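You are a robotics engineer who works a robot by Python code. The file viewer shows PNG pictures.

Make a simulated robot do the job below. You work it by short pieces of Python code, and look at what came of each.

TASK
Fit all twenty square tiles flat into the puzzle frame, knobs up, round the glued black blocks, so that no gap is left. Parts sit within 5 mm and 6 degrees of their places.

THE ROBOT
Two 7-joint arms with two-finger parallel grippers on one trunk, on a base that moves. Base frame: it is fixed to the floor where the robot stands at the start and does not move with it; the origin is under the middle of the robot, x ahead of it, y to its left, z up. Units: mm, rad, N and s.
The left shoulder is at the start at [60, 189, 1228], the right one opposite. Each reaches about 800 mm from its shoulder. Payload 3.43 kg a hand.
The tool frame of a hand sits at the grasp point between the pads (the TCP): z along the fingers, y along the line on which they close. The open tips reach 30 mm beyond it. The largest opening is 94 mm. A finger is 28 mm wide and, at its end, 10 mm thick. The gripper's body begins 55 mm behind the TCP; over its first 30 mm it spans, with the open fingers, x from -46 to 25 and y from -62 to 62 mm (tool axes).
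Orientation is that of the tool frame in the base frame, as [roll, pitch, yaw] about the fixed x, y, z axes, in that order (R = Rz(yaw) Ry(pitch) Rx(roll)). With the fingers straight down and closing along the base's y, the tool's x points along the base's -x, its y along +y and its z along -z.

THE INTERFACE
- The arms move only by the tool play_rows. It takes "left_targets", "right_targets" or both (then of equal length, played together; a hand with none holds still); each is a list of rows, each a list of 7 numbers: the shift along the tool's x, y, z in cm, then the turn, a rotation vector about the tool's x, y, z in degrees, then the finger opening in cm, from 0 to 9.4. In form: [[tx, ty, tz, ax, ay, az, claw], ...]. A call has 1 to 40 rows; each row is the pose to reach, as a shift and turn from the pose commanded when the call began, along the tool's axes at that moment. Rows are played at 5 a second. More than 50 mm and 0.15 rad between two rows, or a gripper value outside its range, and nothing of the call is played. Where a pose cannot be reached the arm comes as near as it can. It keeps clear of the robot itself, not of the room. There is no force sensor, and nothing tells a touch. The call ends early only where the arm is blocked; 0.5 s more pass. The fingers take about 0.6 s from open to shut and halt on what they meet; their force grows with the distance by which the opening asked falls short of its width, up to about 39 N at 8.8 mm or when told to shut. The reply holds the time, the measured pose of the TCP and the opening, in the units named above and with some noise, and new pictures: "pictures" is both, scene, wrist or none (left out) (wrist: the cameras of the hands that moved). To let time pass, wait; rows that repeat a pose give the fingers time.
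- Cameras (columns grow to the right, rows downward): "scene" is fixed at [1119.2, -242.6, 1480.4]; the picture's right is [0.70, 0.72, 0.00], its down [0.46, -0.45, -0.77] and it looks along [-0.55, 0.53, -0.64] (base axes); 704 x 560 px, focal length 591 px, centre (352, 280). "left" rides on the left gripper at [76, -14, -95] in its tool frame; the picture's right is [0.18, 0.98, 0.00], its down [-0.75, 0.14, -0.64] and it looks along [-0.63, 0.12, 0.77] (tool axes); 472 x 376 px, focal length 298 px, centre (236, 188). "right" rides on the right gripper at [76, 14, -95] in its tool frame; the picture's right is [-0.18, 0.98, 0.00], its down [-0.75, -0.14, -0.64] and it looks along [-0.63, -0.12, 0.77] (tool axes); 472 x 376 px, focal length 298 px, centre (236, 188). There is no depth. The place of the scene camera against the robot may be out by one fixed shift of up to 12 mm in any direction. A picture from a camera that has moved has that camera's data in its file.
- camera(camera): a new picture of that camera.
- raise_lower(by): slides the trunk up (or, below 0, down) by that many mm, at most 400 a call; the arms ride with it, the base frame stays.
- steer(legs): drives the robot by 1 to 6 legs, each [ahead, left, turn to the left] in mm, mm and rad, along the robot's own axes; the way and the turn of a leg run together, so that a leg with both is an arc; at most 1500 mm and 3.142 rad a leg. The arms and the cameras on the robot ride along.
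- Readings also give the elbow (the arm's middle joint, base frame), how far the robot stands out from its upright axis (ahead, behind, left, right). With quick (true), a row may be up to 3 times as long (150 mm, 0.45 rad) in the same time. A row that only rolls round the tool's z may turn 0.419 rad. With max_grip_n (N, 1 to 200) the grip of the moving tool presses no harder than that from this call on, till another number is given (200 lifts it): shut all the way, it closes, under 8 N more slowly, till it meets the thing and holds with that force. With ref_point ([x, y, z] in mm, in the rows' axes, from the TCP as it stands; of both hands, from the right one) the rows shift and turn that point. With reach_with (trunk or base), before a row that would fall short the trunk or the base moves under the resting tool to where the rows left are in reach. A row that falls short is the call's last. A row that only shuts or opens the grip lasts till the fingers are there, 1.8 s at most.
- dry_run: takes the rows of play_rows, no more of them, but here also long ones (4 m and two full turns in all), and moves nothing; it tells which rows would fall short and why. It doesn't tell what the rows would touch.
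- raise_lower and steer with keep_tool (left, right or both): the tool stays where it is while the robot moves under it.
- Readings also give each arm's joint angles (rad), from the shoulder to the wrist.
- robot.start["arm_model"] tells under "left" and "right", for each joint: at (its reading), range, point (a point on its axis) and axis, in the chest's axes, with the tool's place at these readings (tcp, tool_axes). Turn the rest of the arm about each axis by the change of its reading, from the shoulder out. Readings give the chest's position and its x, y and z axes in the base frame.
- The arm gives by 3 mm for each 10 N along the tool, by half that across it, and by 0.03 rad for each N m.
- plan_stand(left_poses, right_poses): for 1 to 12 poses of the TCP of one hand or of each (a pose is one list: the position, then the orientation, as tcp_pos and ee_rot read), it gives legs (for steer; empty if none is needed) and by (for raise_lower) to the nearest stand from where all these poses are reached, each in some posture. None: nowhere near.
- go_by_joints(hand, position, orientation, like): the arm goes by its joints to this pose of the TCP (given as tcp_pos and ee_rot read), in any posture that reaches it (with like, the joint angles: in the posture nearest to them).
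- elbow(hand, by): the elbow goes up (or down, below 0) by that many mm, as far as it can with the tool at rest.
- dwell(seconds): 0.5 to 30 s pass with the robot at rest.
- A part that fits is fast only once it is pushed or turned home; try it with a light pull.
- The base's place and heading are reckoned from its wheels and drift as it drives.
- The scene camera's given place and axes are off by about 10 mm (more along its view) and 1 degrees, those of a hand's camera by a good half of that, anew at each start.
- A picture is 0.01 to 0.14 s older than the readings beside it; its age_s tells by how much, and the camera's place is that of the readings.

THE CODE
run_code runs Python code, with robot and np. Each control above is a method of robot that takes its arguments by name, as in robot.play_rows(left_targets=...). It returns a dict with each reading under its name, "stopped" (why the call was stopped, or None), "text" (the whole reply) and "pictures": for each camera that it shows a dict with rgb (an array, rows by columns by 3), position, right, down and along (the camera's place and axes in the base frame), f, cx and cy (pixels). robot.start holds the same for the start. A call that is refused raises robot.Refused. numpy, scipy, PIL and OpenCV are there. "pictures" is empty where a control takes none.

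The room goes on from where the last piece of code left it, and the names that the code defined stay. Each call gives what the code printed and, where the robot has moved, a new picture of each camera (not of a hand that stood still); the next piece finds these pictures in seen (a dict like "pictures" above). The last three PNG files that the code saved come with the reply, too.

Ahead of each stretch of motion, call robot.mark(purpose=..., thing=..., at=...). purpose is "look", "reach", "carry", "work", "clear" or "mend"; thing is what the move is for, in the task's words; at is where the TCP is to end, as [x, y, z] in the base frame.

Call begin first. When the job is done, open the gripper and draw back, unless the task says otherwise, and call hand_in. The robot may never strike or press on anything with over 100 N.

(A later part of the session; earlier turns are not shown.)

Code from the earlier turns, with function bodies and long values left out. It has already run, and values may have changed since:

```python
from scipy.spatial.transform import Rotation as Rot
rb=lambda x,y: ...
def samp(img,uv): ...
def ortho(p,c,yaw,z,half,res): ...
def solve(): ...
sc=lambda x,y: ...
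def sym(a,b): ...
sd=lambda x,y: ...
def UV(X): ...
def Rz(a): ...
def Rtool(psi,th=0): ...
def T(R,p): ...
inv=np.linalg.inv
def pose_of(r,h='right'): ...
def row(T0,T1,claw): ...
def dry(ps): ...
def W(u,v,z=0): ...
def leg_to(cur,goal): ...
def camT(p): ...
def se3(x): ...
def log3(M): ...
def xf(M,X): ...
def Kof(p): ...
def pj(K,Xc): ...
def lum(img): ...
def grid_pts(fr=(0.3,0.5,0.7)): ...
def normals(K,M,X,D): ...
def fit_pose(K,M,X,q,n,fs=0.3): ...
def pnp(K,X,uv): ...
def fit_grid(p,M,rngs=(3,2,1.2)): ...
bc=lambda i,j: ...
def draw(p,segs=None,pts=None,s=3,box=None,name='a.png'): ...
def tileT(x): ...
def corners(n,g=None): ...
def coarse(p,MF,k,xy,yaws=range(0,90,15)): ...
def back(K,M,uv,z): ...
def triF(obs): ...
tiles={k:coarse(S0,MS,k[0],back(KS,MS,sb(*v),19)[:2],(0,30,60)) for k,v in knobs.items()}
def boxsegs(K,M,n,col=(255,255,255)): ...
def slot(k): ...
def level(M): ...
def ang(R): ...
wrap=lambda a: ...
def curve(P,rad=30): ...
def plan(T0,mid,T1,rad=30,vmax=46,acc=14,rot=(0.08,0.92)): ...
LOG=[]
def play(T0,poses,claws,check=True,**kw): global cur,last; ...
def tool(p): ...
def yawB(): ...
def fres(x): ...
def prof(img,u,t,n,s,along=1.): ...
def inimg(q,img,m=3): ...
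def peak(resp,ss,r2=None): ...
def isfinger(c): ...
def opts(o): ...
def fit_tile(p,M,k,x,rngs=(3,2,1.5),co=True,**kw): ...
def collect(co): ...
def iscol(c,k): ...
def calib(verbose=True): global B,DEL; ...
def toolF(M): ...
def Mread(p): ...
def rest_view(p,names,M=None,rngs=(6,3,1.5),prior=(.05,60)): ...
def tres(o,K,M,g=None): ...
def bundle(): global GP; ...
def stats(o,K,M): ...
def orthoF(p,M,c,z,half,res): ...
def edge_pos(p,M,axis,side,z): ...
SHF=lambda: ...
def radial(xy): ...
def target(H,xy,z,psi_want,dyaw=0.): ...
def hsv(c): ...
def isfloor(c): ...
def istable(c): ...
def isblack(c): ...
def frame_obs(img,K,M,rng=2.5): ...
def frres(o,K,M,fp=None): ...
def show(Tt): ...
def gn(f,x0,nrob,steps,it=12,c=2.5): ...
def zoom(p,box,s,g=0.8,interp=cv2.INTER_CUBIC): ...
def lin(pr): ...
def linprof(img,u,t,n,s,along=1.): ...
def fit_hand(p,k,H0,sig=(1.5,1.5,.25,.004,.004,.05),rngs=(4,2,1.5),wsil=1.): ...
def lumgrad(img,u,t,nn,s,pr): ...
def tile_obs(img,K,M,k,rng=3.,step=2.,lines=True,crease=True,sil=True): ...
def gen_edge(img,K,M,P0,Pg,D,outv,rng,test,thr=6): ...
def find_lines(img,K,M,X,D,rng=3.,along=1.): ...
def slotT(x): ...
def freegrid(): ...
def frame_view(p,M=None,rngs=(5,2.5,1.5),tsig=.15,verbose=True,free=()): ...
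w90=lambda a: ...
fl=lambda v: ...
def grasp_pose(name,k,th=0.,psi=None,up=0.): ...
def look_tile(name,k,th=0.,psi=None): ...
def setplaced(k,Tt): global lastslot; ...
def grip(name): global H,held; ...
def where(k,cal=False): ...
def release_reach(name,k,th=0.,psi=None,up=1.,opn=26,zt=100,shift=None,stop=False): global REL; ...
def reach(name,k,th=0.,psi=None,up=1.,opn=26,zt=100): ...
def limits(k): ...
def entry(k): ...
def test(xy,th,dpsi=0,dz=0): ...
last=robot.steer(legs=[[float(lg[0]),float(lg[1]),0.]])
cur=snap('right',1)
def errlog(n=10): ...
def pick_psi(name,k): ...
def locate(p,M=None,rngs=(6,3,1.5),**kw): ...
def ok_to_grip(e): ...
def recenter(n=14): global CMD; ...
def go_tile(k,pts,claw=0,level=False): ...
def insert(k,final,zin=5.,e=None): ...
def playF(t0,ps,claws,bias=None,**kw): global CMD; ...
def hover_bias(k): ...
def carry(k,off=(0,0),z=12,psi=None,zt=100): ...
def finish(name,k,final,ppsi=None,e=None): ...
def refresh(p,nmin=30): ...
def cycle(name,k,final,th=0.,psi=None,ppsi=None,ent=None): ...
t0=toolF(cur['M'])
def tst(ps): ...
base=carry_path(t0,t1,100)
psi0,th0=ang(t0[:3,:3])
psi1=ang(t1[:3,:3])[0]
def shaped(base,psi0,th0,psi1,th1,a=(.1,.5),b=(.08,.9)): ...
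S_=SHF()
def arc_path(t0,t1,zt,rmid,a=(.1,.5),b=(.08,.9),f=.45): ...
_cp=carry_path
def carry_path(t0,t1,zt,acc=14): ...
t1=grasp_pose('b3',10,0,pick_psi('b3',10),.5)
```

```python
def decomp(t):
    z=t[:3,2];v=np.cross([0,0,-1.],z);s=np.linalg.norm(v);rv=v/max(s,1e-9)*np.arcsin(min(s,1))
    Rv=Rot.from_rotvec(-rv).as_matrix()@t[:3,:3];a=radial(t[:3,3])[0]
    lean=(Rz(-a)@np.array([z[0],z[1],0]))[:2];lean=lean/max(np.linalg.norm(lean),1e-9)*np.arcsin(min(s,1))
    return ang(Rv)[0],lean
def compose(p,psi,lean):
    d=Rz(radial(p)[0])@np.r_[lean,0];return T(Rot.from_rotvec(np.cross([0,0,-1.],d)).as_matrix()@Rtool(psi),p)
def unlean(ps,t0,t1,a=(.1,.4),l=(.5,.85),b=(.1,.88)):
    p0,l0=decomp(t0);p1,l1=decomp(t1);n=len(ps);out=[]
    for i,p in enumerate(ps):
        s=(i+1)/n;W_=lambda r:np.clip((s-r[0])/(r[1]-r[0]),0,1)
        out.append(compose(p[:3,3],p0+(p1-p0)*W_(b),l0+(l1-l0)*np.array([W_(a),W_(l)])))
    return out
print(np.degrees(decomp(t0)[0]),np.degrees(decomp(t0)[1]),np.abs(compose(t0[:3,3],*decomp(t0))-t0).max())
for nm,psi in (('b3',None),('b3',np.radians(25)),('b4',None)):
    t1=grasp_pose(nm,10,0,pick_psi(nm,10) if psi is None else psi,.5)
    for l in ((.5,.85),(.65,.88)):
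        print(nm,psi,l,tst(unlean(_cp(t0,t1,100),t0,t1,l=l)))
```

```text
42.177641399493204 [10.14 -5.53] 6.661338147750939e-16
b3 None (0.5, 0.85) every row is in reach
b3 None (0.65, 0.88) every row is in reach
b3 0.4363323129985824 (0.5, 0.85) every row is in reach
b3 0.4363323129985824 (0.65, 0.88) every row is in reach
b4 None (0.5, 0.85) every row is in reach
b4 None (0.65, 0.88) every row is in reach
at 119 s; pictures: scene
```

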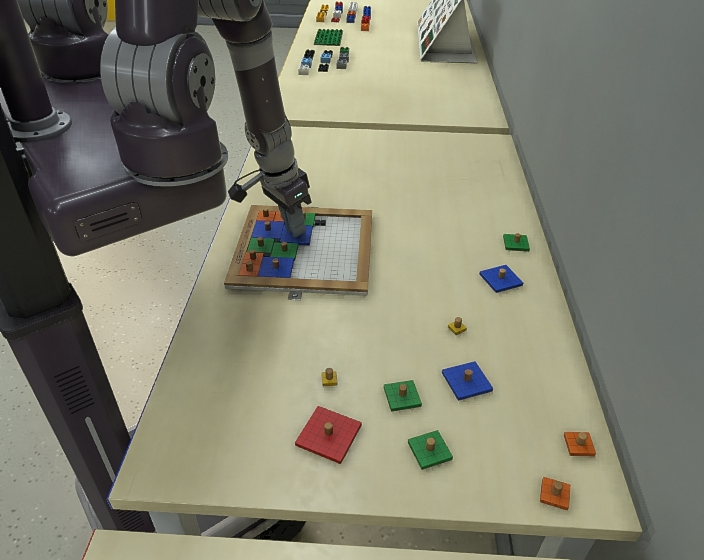

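```python
def carry_path(t0,t1,zt,acc=14):
    ps=_cp(t0,t1,zt,acc);th0,th1=ang(t0[:3,:3])[1],ang(t1[:3,:3])[1]
    if th0>np.radians(3) and radial(t1[:3,3])[1]>radial(t0[:3,3])[1]: ps=unlean(ps,t0,t1,l=(.55,.85))
    return ps
e=release_reach('b3',10,psi=pick_psi('b3',10),up=.5)
refresh(REL);print(last['right_joint angles'])
```

```text
grasp heading [58.11  0.  ] radial 22.437932545702164 536.8322320230585
t 119.9 rows 1 gap 25.9 err [-0.14 -0.04 -0.35] [ 0.04  0.03 -0.01]
 view: grid 680 rim 151 tiles {5: 34, 7: 111, 2: 22, 3: 175, 4: 27, 6: 43, 9: 44, 8: 121, 'b3': 78} med 0.21 vs reading [-1.64  0.86 -0.09] [-0.02  0.01 -0.1 ] sd [0.05 0.04 0.03]
 released 8 off [-1.04  0.03] 0.77
t 123.3 rows 14 gap 32.1 err [1.08 0.15 0.66] [0.21 0.18 0.33]
 view: grid 0 rim 0 tiles {'b3': 184, 'g1': 21} med 0.16 vs reading [ 0.11 -0.24 -1.34] [-0.06 -0.01 -0.01] sd [0.82 0.65 0.53]
 to grasp (tool axes) [ 1.23  0.78 -0.9 ] [-0.12 -0.26 -0.  ]
  moved 7 [ 0.97 -1.46] -0.2 111
  moved 3 [-0.51 -0.52] 0.5 175
[0.302, 1.674, -0.169, 0.831, -0.003, 0.806, -0.616]
at 123 s; pictures: scene, right
```

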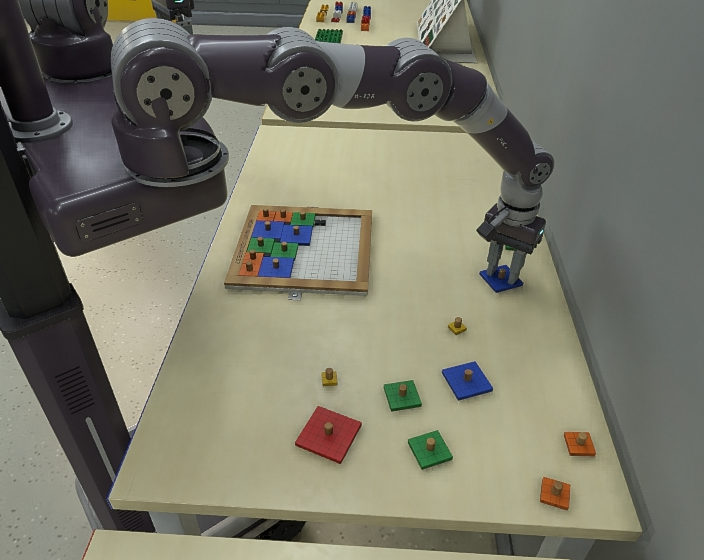

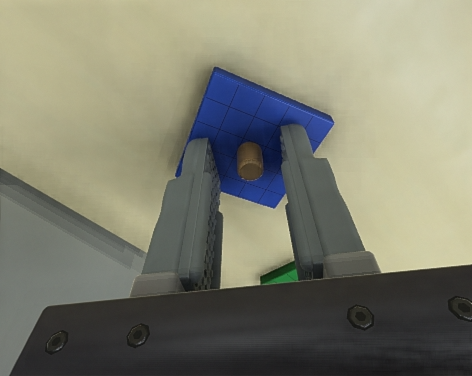

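```python
Tt=finish('b3',10,(-1.2,-.7),e=(2.2,1.0));print(last['right_joint angles'])
```

```text
t 125.3 rows 1 gap 10.8 err [-1.26  0.45 -0.18] [-0.26 -0.03 -0.09]
 in hand [ 1.76 -0.04 40.28] moved [-0.66 -0.32  0.  ] [-0.17 -0.23 -0.31] [(0, 48, 0.03, 0.16), (2, 35, -0.07, 0.09), (3, 111, 0.04, 0.13)]
place heading [33.22 -0.36] radial 55.3147904846354 237.3591168704331
t 128.7 rows 15 gap 10.8 err [0.17 0.17 1.2 ] [ 0.07 -0.08  0.15]
 view: grid 562 rim 51 tiles {5: 113, 7: 115, 8: 123, 'y1': 21} med 0.22 vs reading [-0.25  0.29  1.07] [-0.07 -0.12 -0.02] sd [0.08 0.07 0.05]
 TILE off [2.66 1.44] z 12.72 yaw -0.13 tilt [0.19 0.03] | refit off [2.59 1.45] z 12.61 yaw -0.14 tilt [0.39 0.07] lines 111
t 129.6 rows 3 gap 10.8 err [ 0.31 -0.    1.01] [-0.06 -0.   -0.07]
 aim [2.2 1.  5. ]
 view: grid 531 rim 44 tiles {5: 117, 7: 115, 8: 107} med 0.22 vs reading [ 0.03 -0.25  1.23] [-0.08 -0.03 -0.03] sd [0.07 0.07 0.05]
 TILE off [2.45 0.49] z 4.56 yaw -0.12 tilt [0.2  0.04] | refit off [2.39 0.49] z 4.42 yaw -0.14 tilt [0.44 0.12] lines 111
t 130.4 rows 2 gap 10.8 err [ 0.21  1.02 -2.52] [-0.1  -0.18 -0.13]
 aim [-1.2 -0.7 -0.2]
 view: grid 471 rim 37 tiles {5: 134, 7: 114, 8: 107} med 0.21 vs reading [ 0.84  0.56 -0.51] [-0.13  0.06 -0.05] sd [0.08 0.07 0.05]
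 TILE off [-1.06 -0.63] z 0.53 yaw -0.06 tilt [ 0.13 -0.07] | refit off [-1.11 -0.62] z 0.41 yaw 0.01 tilt [ 0.33 -0.  ] lines 111
SEATED
125.3 r=539 step(r,t,z) [0. 0. 0.] err [-0.03 -2.32 -2.15] rot [-0.25  0.14 -0.14]
128.7 r=242 step(r,t,z) [-214.   284.8   19.3] err [-1.31  0.28 -0.48] rot [ 0.13  0.14 -0.13]
129.6 r=241 step(r,t,z) [-0.6  0.1 -7.6] err [-1.61 -0.16 -1.03] rot [ 0.14  0.15 -0.12]
130.4 r=238 step(r,t,z) [-3.   2.3 -4.6] err [-1.49 -0.17 -0.45] rot [ 0.15  0.01 -0.06]
[-0.257, 1.028, 0.396, 2.068, -0.019, -0.349, 0.389]
at 130 s; pictures: scene, right, a.png
```

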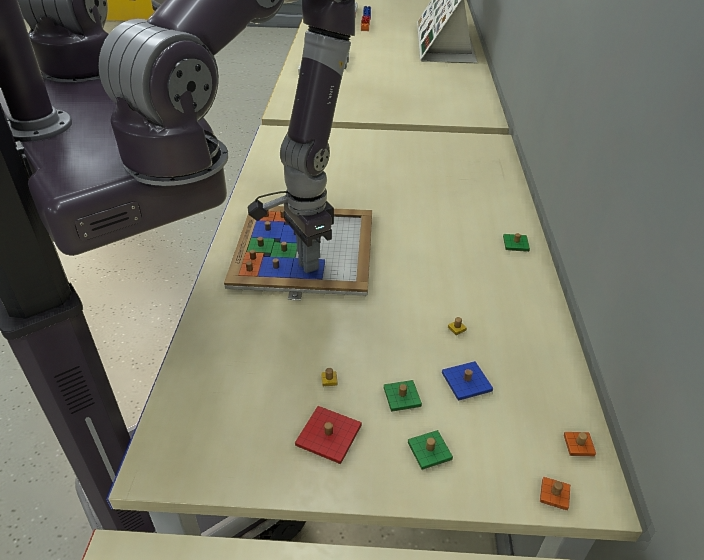

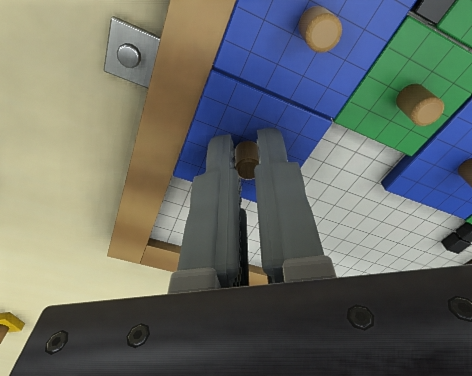

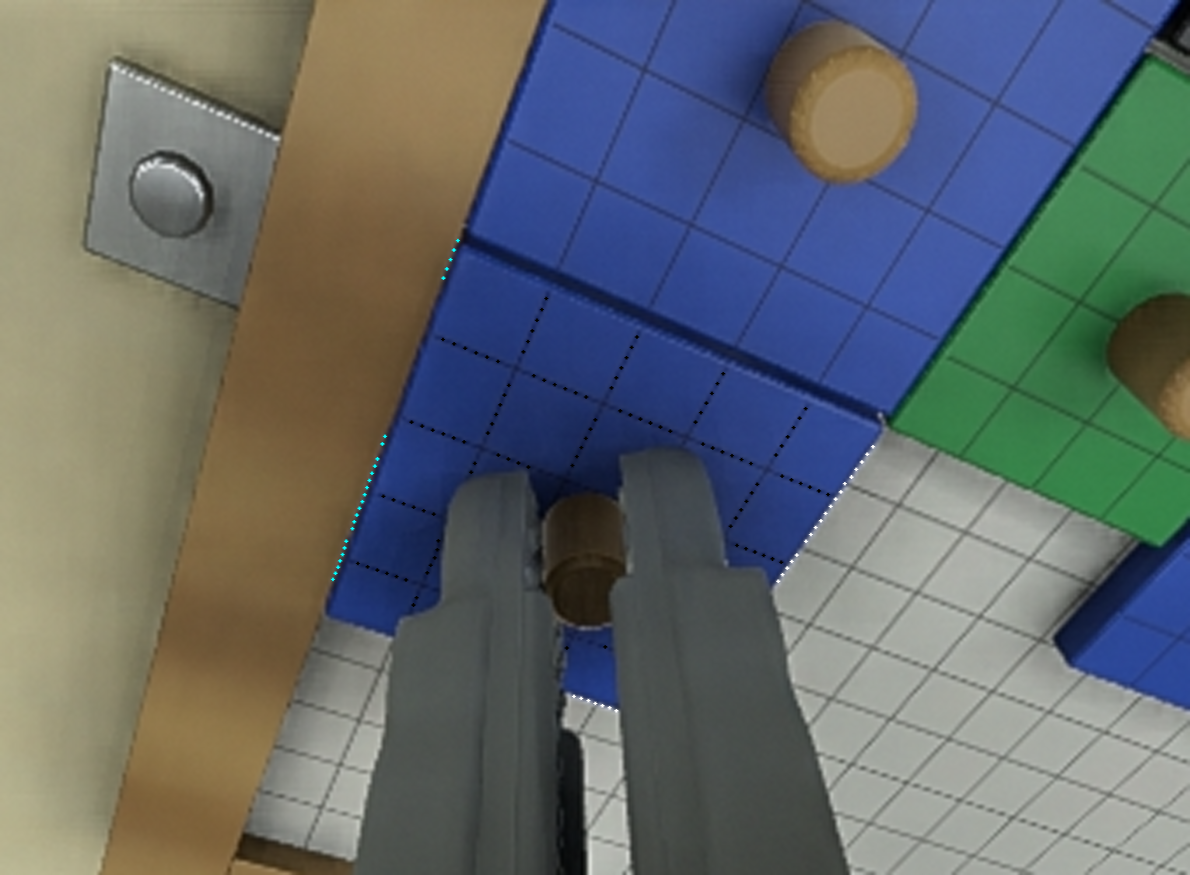

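```python
Tt=cycle('g5',11,(-.9,-.6));print(last['right_joint angles'])
```

```text
grasp heading [-17.9   0. ] radial -15.479274857246308 321.1747106382672
t 131.4 rows 1 gap 26.0 err [ 0.55 -2.04  1.28] [0.1  0.09 0.  ]
 view: grid 428 rim 54 tiles {5: 136, 7: 111, 8: 102, 10: 118} med 0.23 vs reading [-0.33  0.37  0.  ] [-0.1   0.02 -0.08] sd [0.08 0.07 0.05]
 released 10 off [-1.37 -0.67] -0.05
t 134.9 rows 13 gap 31.8 err [-0.25  1.53  0.42] [-0.14  0.32  0.18]
 view: grid 0 rim 0 tiles {'r1': 81, 'g5': 139, 'b4': 148, 'g6': 90} med 0.2 vs reading [ 0.27 -0.35  0.34] [-0.03  0.01  0.01] sd [0.6  0.47 0.38]
 to grasp (tool axes) [ 1.01 -0.92  0.73] [ 0.13 -0.39  0.  ]
t 136.3 rows 1 gap 10.7 err [ 1.5   0.11 -0.39] [ 0.04 -0.07 -0.17]
 in hand [-0.08 -0.15 41.6 ] moved [ 0.67 -0.46  0.3 ] [0.14 0.16 0.63] [(0, 70, 0.0, 0.09), (2, 22, -0.03, 0.08), (3, 42, 0.02, 0.13)]
slot 11 lo [ 0.17 -1.45] hi [9.   0.78] entry [ 2.17 -0.33]
place heading [56.24 -0.17] radial 62.69986995907157 281.86100002348337
t 141.1 rows 19 gap 10.7 err [ 1.42 -0.18  1.91] [ 0.34 -0.05  0.3 ]
 view: grid 349 rim 124 tiles {5: 36, 7: 117, 2: 54, 3: 93, 6: 24, 9: 108, 8: 189, 10: 202} med 0.24 vs reading [-0.04 -0.12 -0.04] [-0.14 -0.03 -0.07] sd [0.08 0.08 0.03]
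 TILE off [ 1.8  -0.64] z 11.88 yaw -0.33 tilt [0.08 0.02] | refit off [ 1.95 -0.69] z 11.78 yaw -0.49 tilt [0.01 0.05] lines 41
slot 11 lo [ 0.17 -1.45] hi [9.   0.78] entry [ 2.17 -0.33]
t 142.0 rows 3 gap 10.7 err [-0.13 -0.38 -0.42] [ 0.04  0.28 -0.42]
 aim [ 2.17 -0.33  5.  ]
 view: grid 344 rim 103 tiles {5: 37, 7: 118, 2: 50, 3: 86, 6: 22, 9: 104, 8: 193, 10: 202} med 0.25 vs reading [-0.32  0.27 -0.71] [-0.04  0.02 -0.13] sd [0.08 0.08 0.04]
 TILE off [ 2.44 -0.19] z 4.90 yaw 0.50 tilt [0.14 0.21] | refit off [ 2.59 -0.23] z 4.77 yaw 0.34 tilt [0.07 0.27] lines 42
t 142.8 rows 2 gap 10.7 err [-1.75 -0.68 -0.1 ] [ 0.06 -0.08  0.09]
 aim [-0.9 -0.6 -0.2]
 view: grid 344 rim 99 tiles {5: 53, 7: 117, 2: 56, 3: 87, 6: 21, 9: 106, 8: 188, 10: 205} med 0.24 vs reading [-0.39  1.14  0.7 ] [-0.11  0.03 -0.18] sd [0.08 0.07 0.03]
 TILE off [-0.68 -0.69] z 0.45 yaw 0.02 tilt [0.1  0.21] | refit off [-0.55 -0.75] z 0.36 yaw -0.14 tilt [0.06 0.27] lines 41
SEATED
136.3 r=323 step(r,t,z) [0. 0. 0.] err [ 0.59 -0.94 -0.94] rot [ 0.15  0.38 -0.17]
141.1 r=281 step(r,t,z) [211.2 313.2  20.1] err [-2.24  0.46 -1.22] rot [ 0.06  0.06 -0.33]
142.0 r=282 step(r,t,z) [ 0.4 -0.  -6.8] err [-1.96  0.14 -1.43] rot [0.02 0.25 0.01]
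142.8 r=280 step(r,t,z) [-1.9  2.9 -5. ] err [-1.9  -0.23 -0.9 ] rot [-0.01  0.23 -0.13]
[-0.393, 1.018, 0.382, 1.932, -0.003, -0.187, 0.106]
at 143 s; pictures: scene, right, a.png
```

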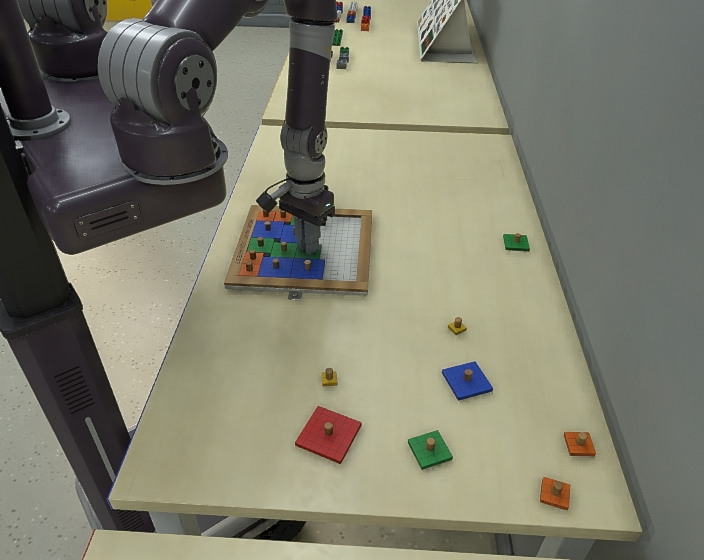

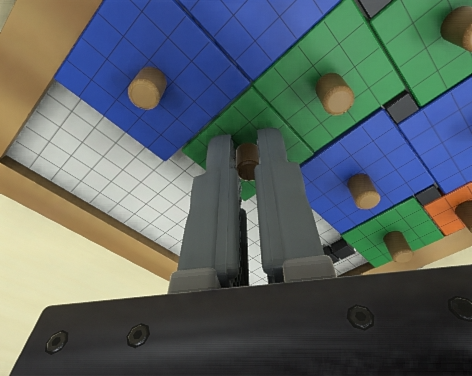

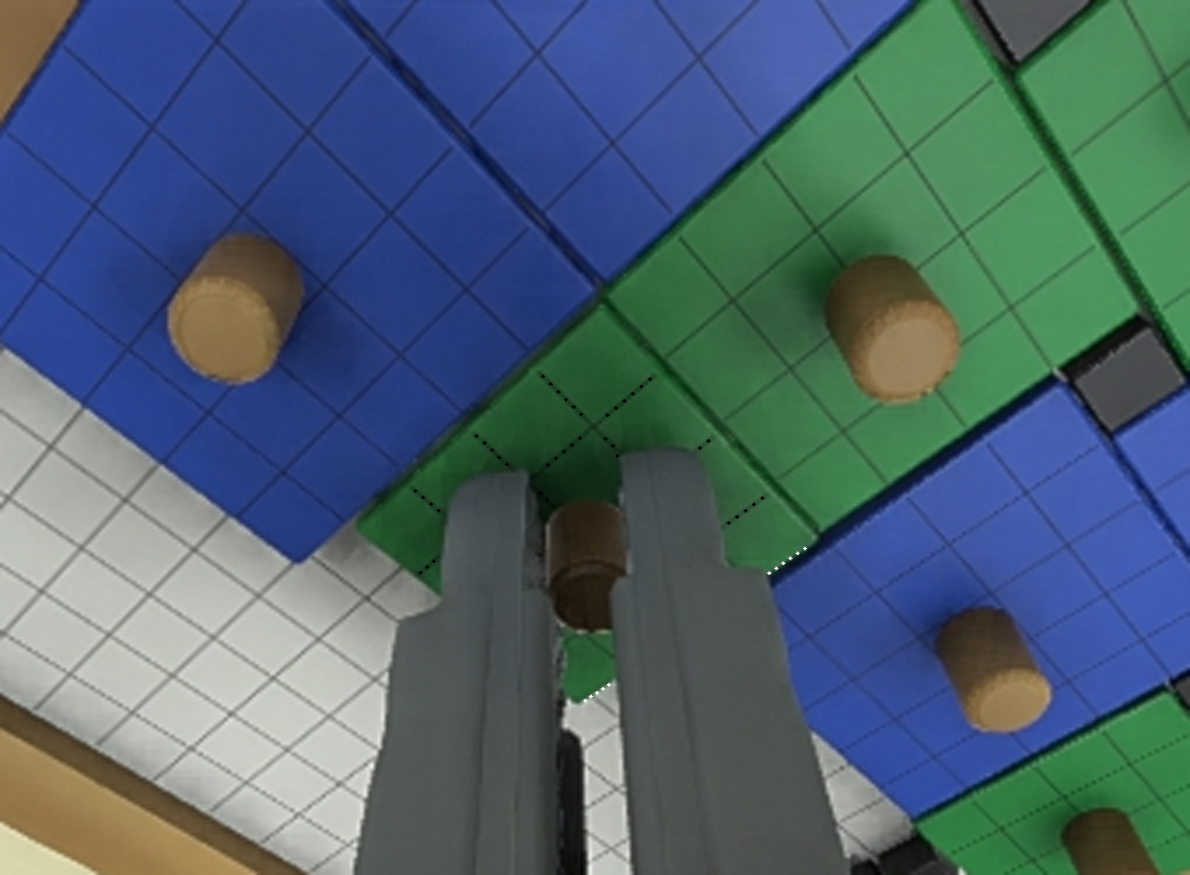

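```python
e=release_reach('y1',14,psi=pick_psi('y1',14),up=.5);refresh(REL)
pre=cur
if ok_to_grip(e):
    grip('y1')
    draw(pre,pts=pre['dbg'],s=9,box=(190,100,310,200),name='a.png')
    draw(cur,pts=opts(cur['ho']),s=9,box=(190,100,310,200),name='b.png')
```

```text
grasp heading [2.2 0. ] radial 9.369840028740342 408.96453893040166
t 143.3 rows 1 gap 26.1 err [-0.31 -0.01 -0.43] [0.03 0.06 0.  ]
 view: grid 430 rim 79 tiles {5: 50, 7: 117, 2: 56, 3: 85, 6: 19, 9: 105, 8: 147, 10: 203, 11: 61} med 0.22 vs reading [-0.43  1.28  0.14] [-0.12  0.02 -0.2 ] sd [0.08 0.07 0.03]
 released 11 off [-0.42 -0.55] -0.17
t 147.0 rows 13 gap 31.9 err [2.93 0.54 4.2 ] [-0.48  0.1  -0.03]
 view: grid 0 rim 0 tiles {'b4': 224, 'y1': 15} med 0.12 vs reading [ 0.47 -0.76  0.12] [-0.02 -0.02 -0.01] sd [0.81 0.64 0.53]
 to grasp (tool axes) [-1.58  0.6  -1.31] [ 0.24 -0.09  0.  ]
  moved 7 [ 0.13 -1.28] -0.17 117
t 148.6 rows 1 gap 10.8 err [-3.06 -1.67 -1.05] [ 0.14  0.22 -0.03]
 in hand [-2.01 -0.17 39.8 ] moved [ 0.29 -0.23  0.07] [0.02 0.01 0.27] [(0, 8, -0.0, 0.05), (3, 2, -0.04, 0.05)]
at 149 s; pictures: scene, right, a.png, b.png
```

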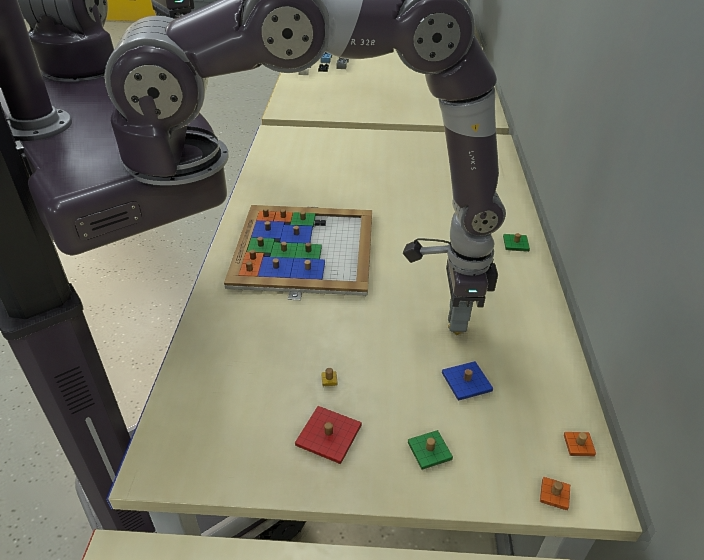

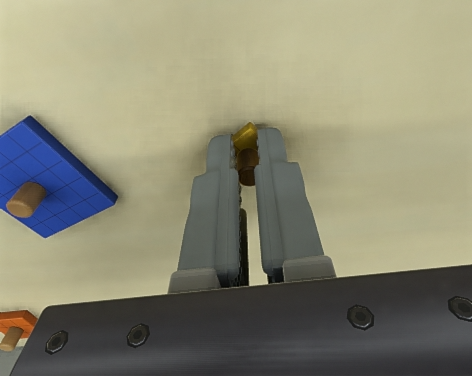

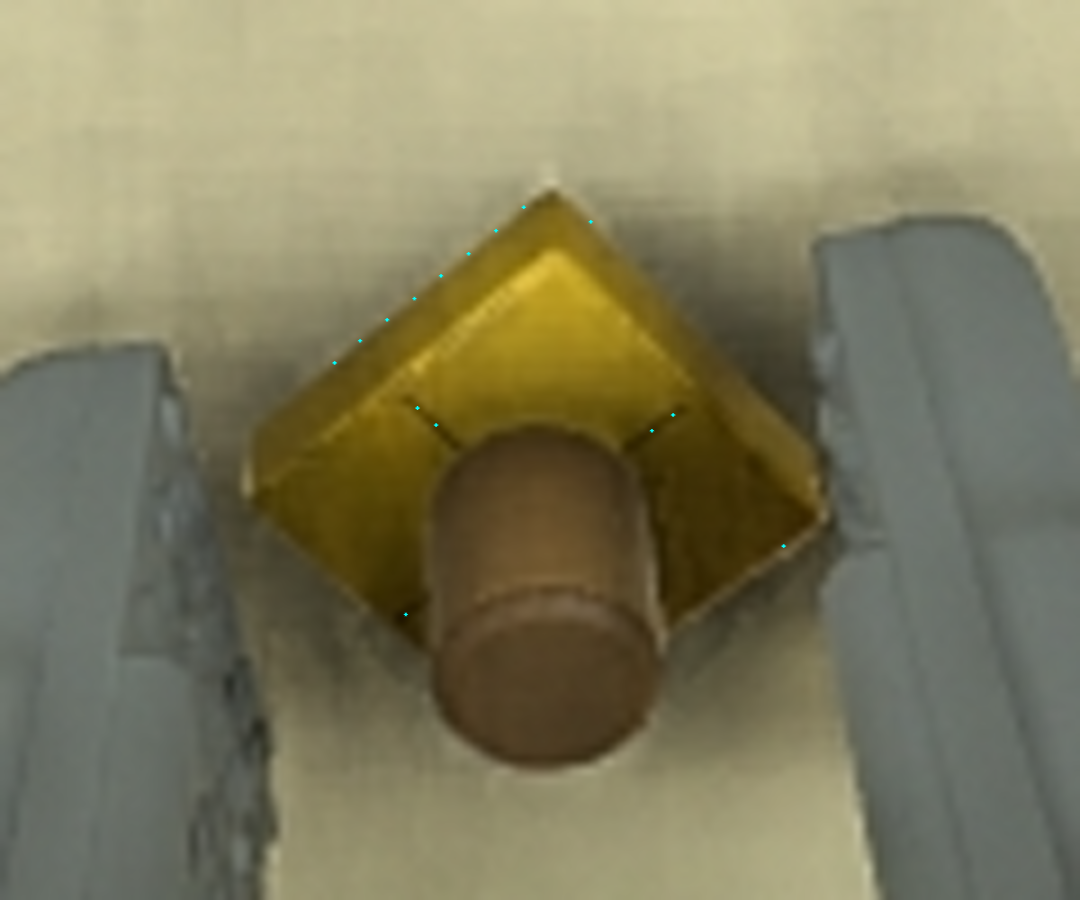

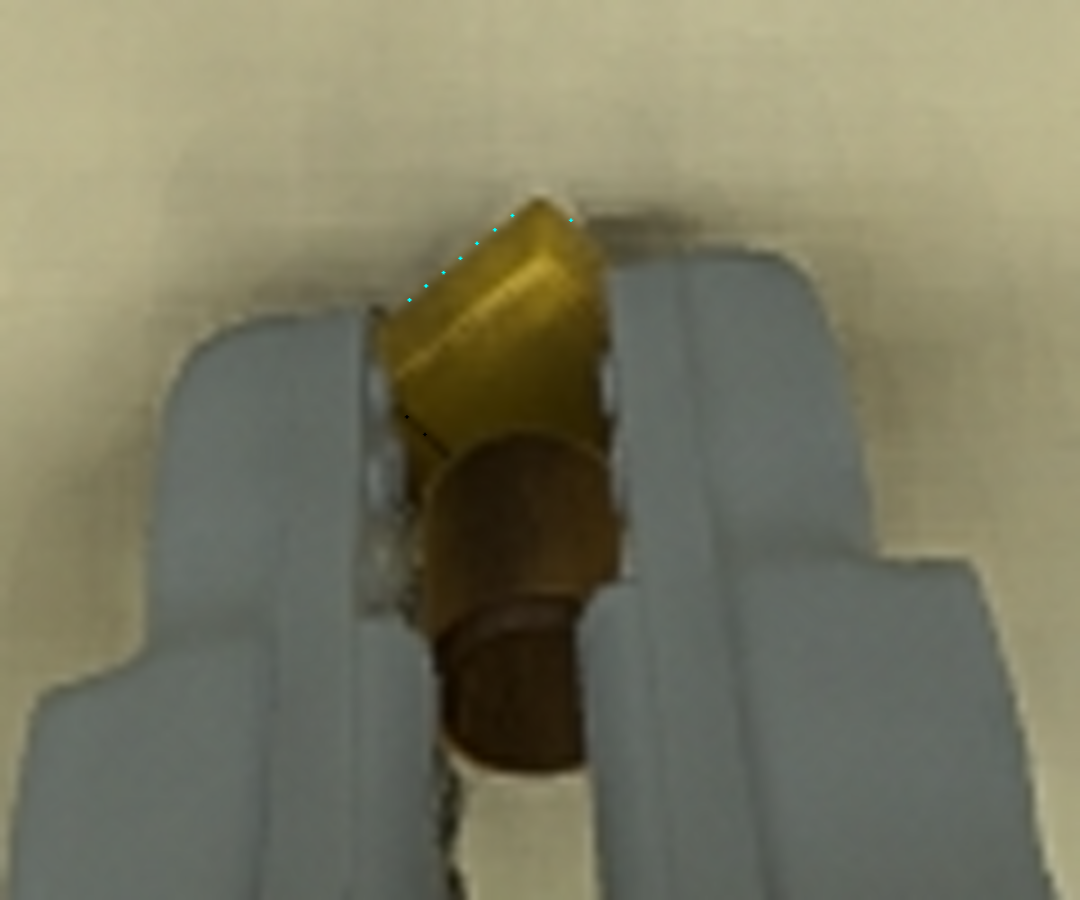

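```python
def deliver(k,final,ppsi=None,e=None):
    carry(k,entry(k) if e is None else e,psi=ppsi)
    Tt=cur['Tt']
    if abs(Tt[2,2])<np.cos(np.radians(1.2)) or Tt[2,3]<8.3: print('CHECK HOVER')
    else: Tt=insert(k,final,e=e)
    errlog(3);draw(cur,pts=opts(cur['ho']),s=3.5,box=(80,0,420,250));print(last['right_joint angles']);return Tt
Tt=deliver(14,(-.9,0.))
```

```text
slot 14 lo [-1.1 -0.8] hi [9.  0.8] entry [0.9 0. ]
place heading [56.85 -0.08] radial 69.2225955898506 394.711132667997
t 152.7 rows 16 gap 10.8 err [-1.58  0.69  1.36] [ 0.41 -0.19  0.09]
 view: grid 464 rim 108 tiles {6: 25, 9: 117, 8: 45} med 0.26 vs reading [-0.37  1.43  0.74] [-0.02 -0.03 -0.05] sd [0.07 0.07 0.04]
 TILE off [1.47 0.4 ] z 10.69 yaw -0.02 tilt [-0.08 -0.03] | refit off [1.47 0.4 ] z 10.69 yaw -0.13 tilt [-0.08 -0.03] lines 2
slot 14 lo [-1.1 -0.8] hi [9.  0.8] entry [0.9 0. ]
t 153.6 rows 3 gap 10.8 err [ 2.03  0.11 -0.  ] [ 0.1   0.01 -0.03]
 aim [0.9 0.  5. ]
 view: grid 454 rim 106 tiles {6: 30, 9: 115, 8: 56} med 0.26 vs reading [-0.63 -0.21  0.37] [-0.07 -0.07 -0.13] sd [0.07 0.07 0.04]
 TILE off [ 0.43 -0.38] z 5.72 yaw -0.02 tilt [-0.07  0.01] | refit off [ 0.44 -0.38] z 5.72 yaw 0.02 tilt [-0.07  0.01] lines 1
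t 154.3 rows 2 gap 10.8 err [-0.33  0.2  -0.56] [-0.03  0.05  0.04]
 aim [-0.9  0.  -0.2]
 view: grid 449 rim 103 tiles {6: 31, 9: 114, 8: 61} med 0.25 vs reading [-0.14 -0.31  0.39] [ 0.   -0.09 -0.07] sd [0.07 0.06 0.04]
 TILE off [-0.41  0.2 ] z 0.52 yaw -0.01 tilt [-0.09  0.  ] | refit off [-0.41  0.2 ] z 0.52 yaw -0.01 tilt [-0.09  0.  ] lines 1
SEATED
152.7 r=394 step(r,t,z) [186.7 351.7  18.4] err [-1.2  -0.09 -2.31] rot [-0.07 -0.06 -0.02]
153.6 r=393 step(r,t,z) [-0.6  0.4 -5.7] err [-1.73  0.22 -1.59] rot [-0.07 -0.02 -0.02]
154.3 r=394 step(r,t,z) [-0.1  1.4 -5.9] err [-1.36 -0.17 -0.87] rot [-0.08 -0.03 -0.01]
[-0.508, 1.115, 0.291, 1.538, 0.007, 0.195, 0.204]
at 154 s; pictures: scene, right, a.png
```

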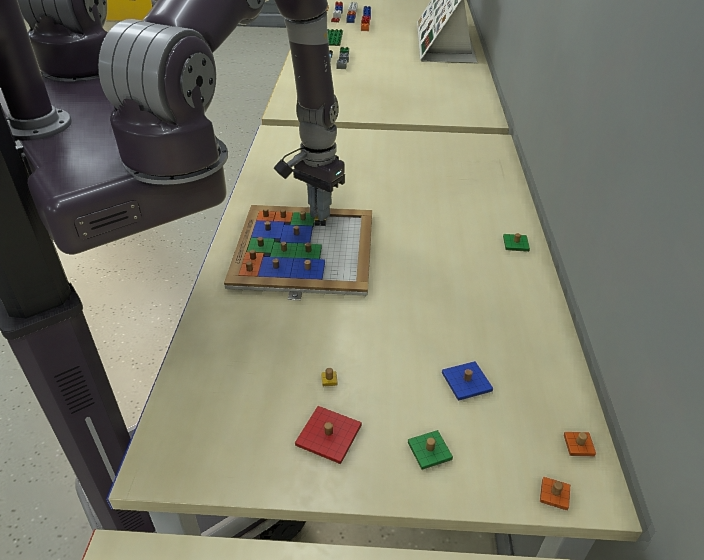

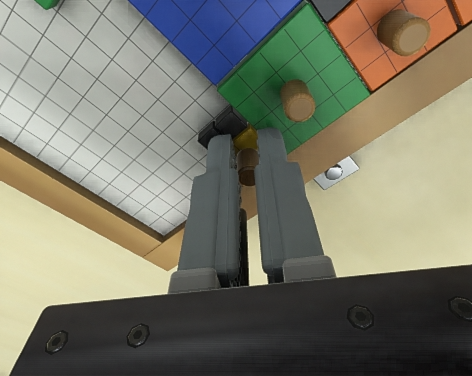

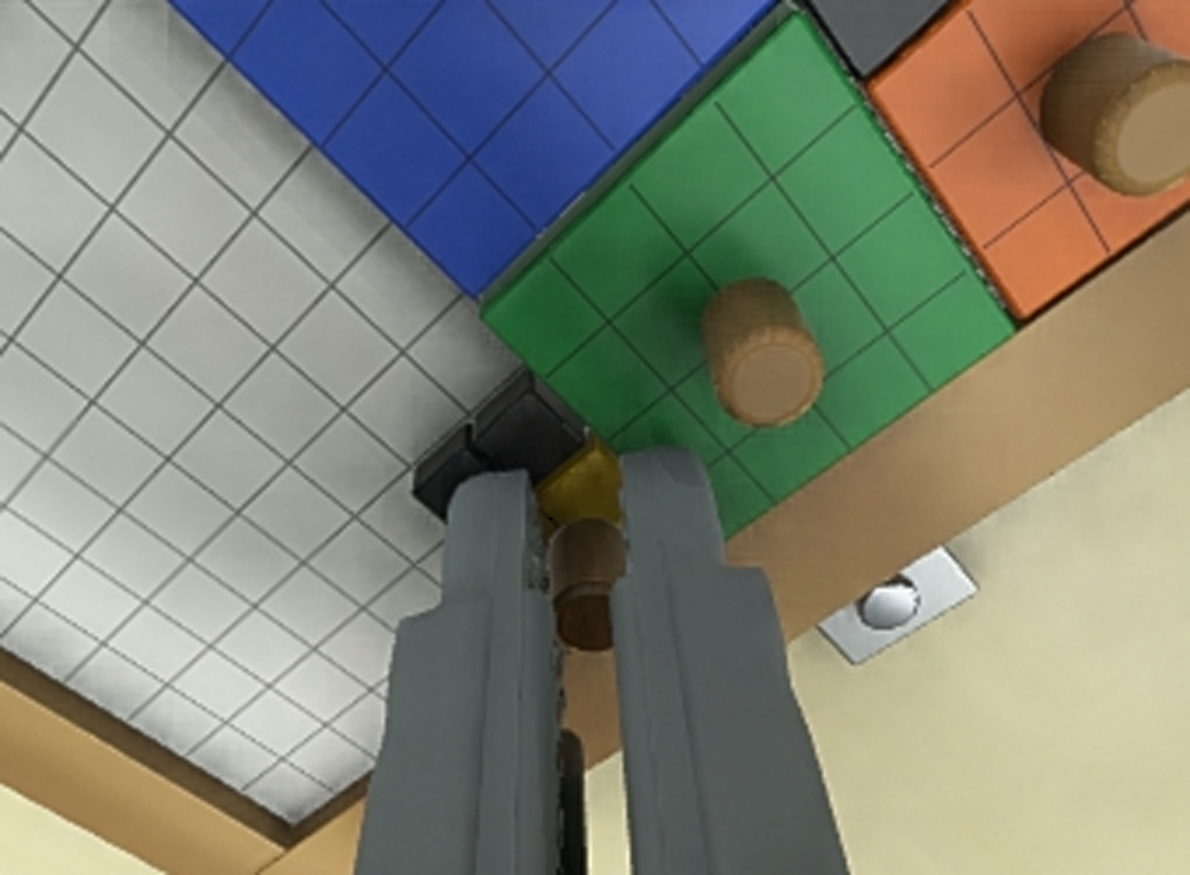

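```python
e=release_reach('y2',12,psi=pick_psi('y2',12),up=1.2);refresh(REL);print(last['right_joint angles'])
pre=cur
if ok_to_grip(e):
    grip('y2')
    draw(pre,pts=pre['dbg'],s=6,box=(190,100,310,200),name='b.png')
    draw(cur,pts=opts(cur['ho']),s=6,box=(190,100,310,200),name='c.png')
draw(REL,pts=REL['dbg'],s=4,box=(140,60,380,240),name='a.png')
```

```text
grasp heading [-23.51   0.  ] radial -17.05194058311641 206.30716062135997
t 154.9 rows 1 gap 25.6 err [-0.79 -0.69  0.51] [0.06 0.02 0.05]
 view: grid 406 rim 98 tiles {6: 31, 9: 104, 8: 61} med 0.24 vs reading [-0.59  0.54  0.31] [-0.04 -0.14 -0.03] sd [0.07 0.06 0.04]
 released 14 off [-0.41  0.2 ] -0.01
t 159.1 rows 18 gap 31.8 err [-0.01  0.48 -0.45] [-0.04  0.56 -0.15]
 view: grid 0 rim 0 tiles {'r1': 317, 'y2': 20} med 0.26 vs reading [ 0.74 -0.05 -0.54] [ 0.06 -0.09 -0.08] sd [0.81 0.64 0.54]
 to grasp (tool axes) [1.49 0.61 2.68] [ 0.12 -0.24  0.  ]
[0.997, 0.799, 0.831, 1.868, -0.003, -0.354, 0.11]
at 159 s; pictures: scene, right, a.png
```

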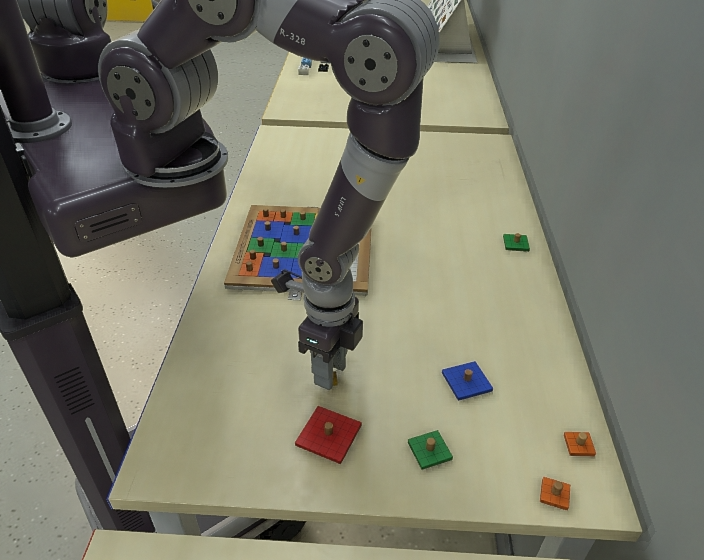

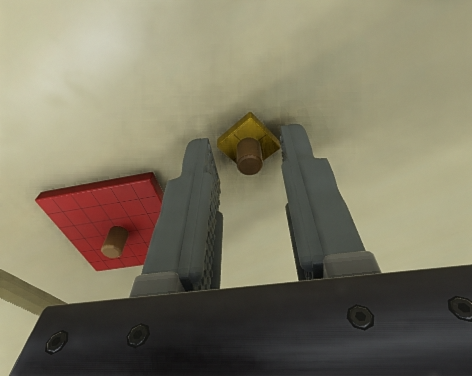

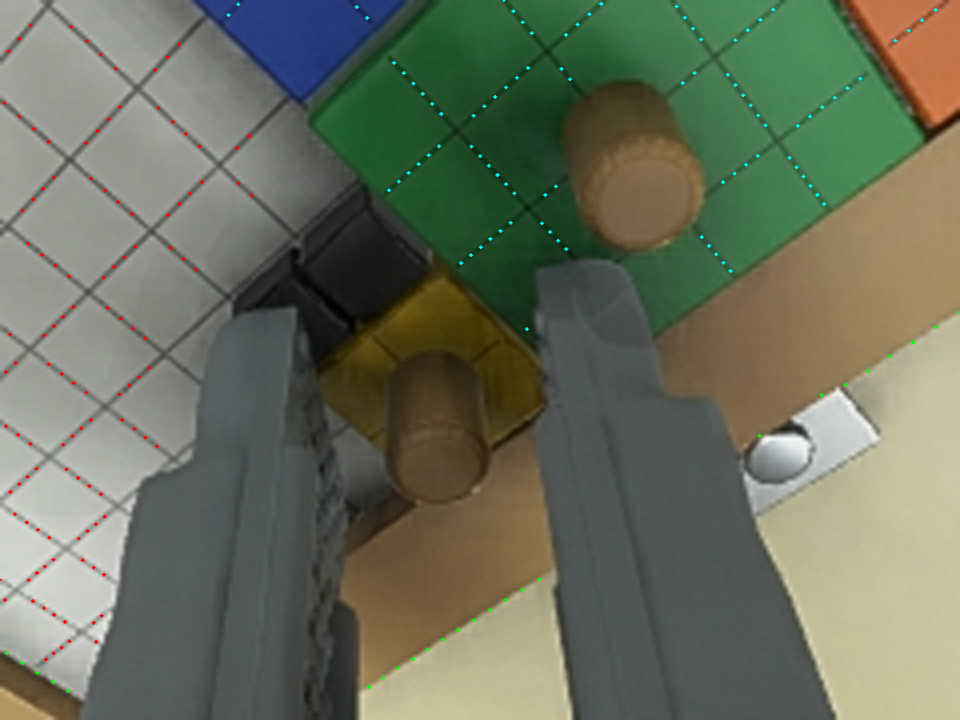

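```python
grip('y2')
Tt=deliver(12,(-1.3,-.9))
```

```text
t 160.5 rows 1 gap 10.7 err [-0.14 -0.13 -0.59] [0.06 0.1  0.03]
 in hand [ 1.83 -0.15 43.95] moved [-0.44  0.26 -0.08] [-0.02 -0.01 -0.15] [(0, 12, 0.0, 0.05), (3, 2, 0.07, 0.02)]
slot 12 lo [-1.38 -1.32] hi [9. 9.] entry [0.62 0.68]
place heading [56.85 -0.26] radial 64.00237571290857 319.17259312044655
t 164.9 rows 20 gap 10.6 err [ 0.19 -1.98  1.06] [ 0.54 -0.05  0.04]
 view: grid 419 rim 117 tiles {7: 36, 3: 88, 6: 32, 9: 113, 8: 204, 10: 55, 11: 124} med 0.21 vs reading [-1.67  1.08  0.09] [-0.02 -0.05 -0.16] sd [0.07 0.08 0.03]
 TILE off [1.52 0.05] z 12.98 yaw -0.08 tilt [0.05 0.05] | refit off [1.51 0.05] z 12.98 yaw -0.10 tilt [0.04 0.05] lines 2
slot 12 lo [-1.38 -1.32] hi [9. 9.] entry [0.62 0.68]
t 165.9 rows 3 gap 10.6 err [0.06 2.81 0.63] [-0.1  -0.09  0.04]
 aim [0.62 0.68 5.  ]
 view: grid 398 rim 108 tiles {7: 36, 3: 85, 6: 31, 9: 111, 8: 201, 10: 64, 11: 123} med 0.22 vs reading [ 0.24  0.75 -0.18] [-0.13  0.05 -0.08] sd [0.07 0.08 0.03]
 TILE off [-0.06  0.86] z 4.21 yaw -0.11 tilt [0.07 0.09] | refit off [-0.07  0.86] z 4.20 yaw -0.19 tilt [0.06 0.09] lines 2
t 166.6 rows 2 gap 10.6 err [-0.19 -0.08  1.22] [ 0.12  0.04 -0.01]
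 aim [-1.3 -0.9 -0.2]
 view: grid 395 rim 110 tiles {7: 46, 3: 85, 6: 28, 9: 111, 8: 198, 10: 72, 11: 122} med 0.23 vs reading [ 0.06 -0.05  0.88] [-0.1  -0.06 -0.11] sd [0.06 0.07 0.03]
 TILE off [-1.39 -0.53] z -0.03 yaw -0.07 tilt [0.04 0.09] | refit off [-1.39 -0.53] z -0.03 yaw -0.09 tilt [0.04 0.09] lines 2
SEATED
164.9 r=321 step(r,t,z) [287.9 202.9  21.1] err [-1.68 -0.93 -0.31] rot [ 0.02  0.07 -0.08]
165.9 r=321 step(r,t,z) [ 0.2  1.1 -8. ] err [-1.83 -0.22 -1.11] rot [ 0.02  0.11 -0.11]
166.6 r=319 step(r,t,z) [-2.1  0.3 -4.4] err [-1.54  0.03 -0.95] rot [-0.    0.1  -0.07]
[-0.414, 0.866, 0.628, 1.637, 0.056, 0.012, 0.061]
at 167 s; pictures: scene, right, a.png
```

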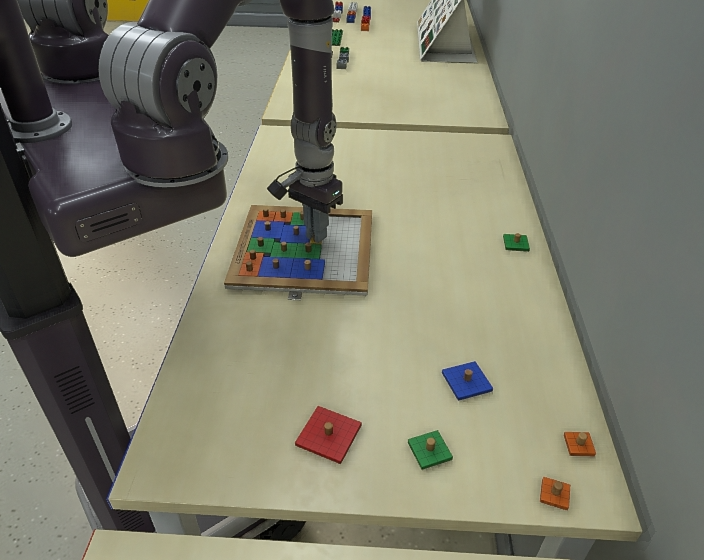

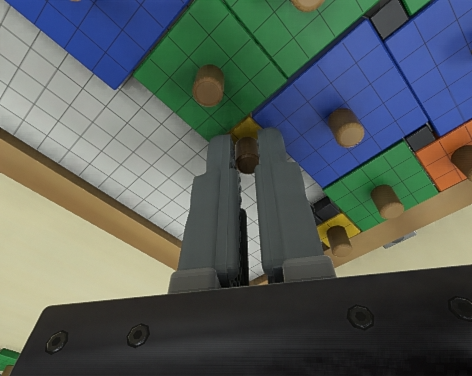

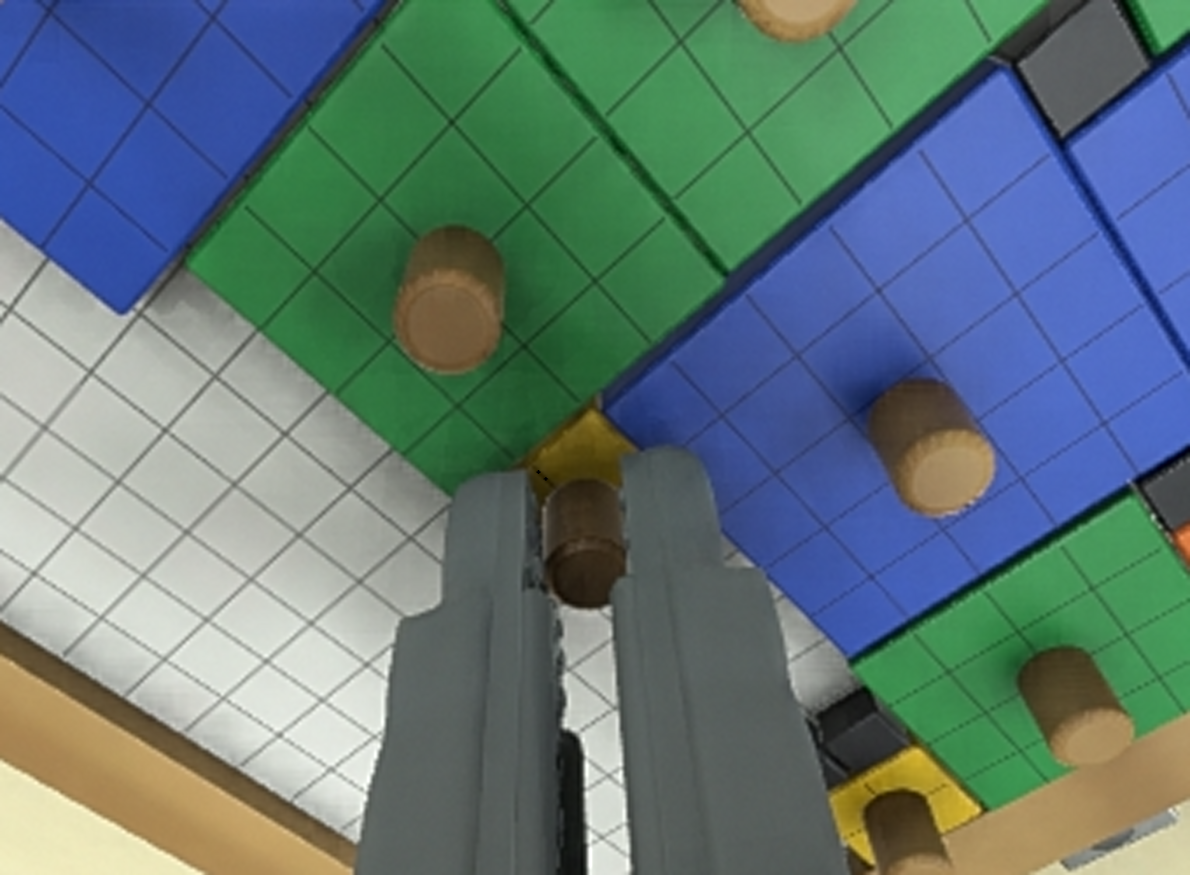

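```python
def carry_path(t0,t1,zt,acc=14):
    (p0,th0),(p1,th1)=ang(t0[:3,:3]),ang(t1[:3,:3])
    if max(abs(th0),abs(th1))<np.radians(3): return _cp(t0,t1,zt,acc)
    a=t0[:3,3].copy();b=t1[:3,3].copy();a[2]=b[2]=zt
    d0=wrap(p0-radial(a)[0]);d1=wrap(p1-radial(b)[0]);L=np.linalg.norm(b-a)
    for vm in (46,42,38,34,30,26,22):
        ps=plan(T(np.eye(3),t0[:3,3]),[a,b],T(np.eye(3),t1[:3,3]),rad=[(zt-t0[2,3]-8,45),(45,zt-t1[2,3]-4)],acc=acc,vmax=vm);out=[]
        for p in ps:
            s=np.linalg.norm(p[:2,3]-a[:2])/L;W_=lambda r:np.clip((s-r[0])/(r[1]-r[0]),0,1)
            out.append(T(Rtool(radial(p[:3,3])[0]+d0*(1-W_((0,.35)))+d1*W_((.65,.99)),th0+(th1-th0)*W_((.15,.85))),p[:3,3]))
        out[-1]=t1
        if max(np.linalg.norm(log3(inv(x)@y)[3:]) for x,y in zip([t0]+out,out))<.135: break
    return out
def psi_for(name,k,d2=0.):
    r1=radial(tiles[name])[0];r2=radial(slot(k))[0]+np.radians(d2);return r1+w90(r2+tiles[name][2]-r1)
print(np.degrees(psi_for('o6',16)),np.degrees(psi_for('o5',19)),np.degrees(psi_for('g1',18)))
e=release_reach('o6',16,th=np.radians(7),psi=psi_for('o6',16),up=1.);refresh(REL);print(last['right_joint angles'])
draw(REL,pts=REL['dbg'],s=4,box=(140,60,380,240),name='a.png')
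draw(cur,pts=cur['dbg'],s=2,name='b.png')
```

```text
-41.295052840316465 -27.430401202385344 56.19145362126639
grasp heading [-41.3   7. ] radial -24.729522565003155 557.7428741312177
t 167.1 rows 1 gap 25.6 err [-0.13 -0.44  0.01] [ 0.    0.01 -0.06]
 view: grid 489 rim 99 tiles {7: 46, 3: 84, 6: 27, 9: 111, 8: 181, 10: 72, 11: 122} med 0.23 vs reading [-0.42  0.51  0.29] [-0.18  0.   -0.14] sd [0.06 0.06 0.02]
 released 12 off [-1.39 -0.53] -0.09
t 172.2 rows 20 gap 31.7 err [ 0.99 -1.18  2.42] [-0.11  0.07 -0.08]
 view: grid 0 rim 0 tiles {'o6': 77, 'o5': 57} med 0.26 vs reading [ 0.18 -0.6  -0.49] [-0.02  0.03  0.02] sd [0.81 0.58 0.6 ]
 to grasp (tool axes) [0.45 0.49 0.49] [ 0.06  0.05 -0.01]
[1.114, 1.536, 0.065, 0.764, -0.056, 0.658, 0.342]
at 172 s; pictures: scene, right, a.png, b.png
```

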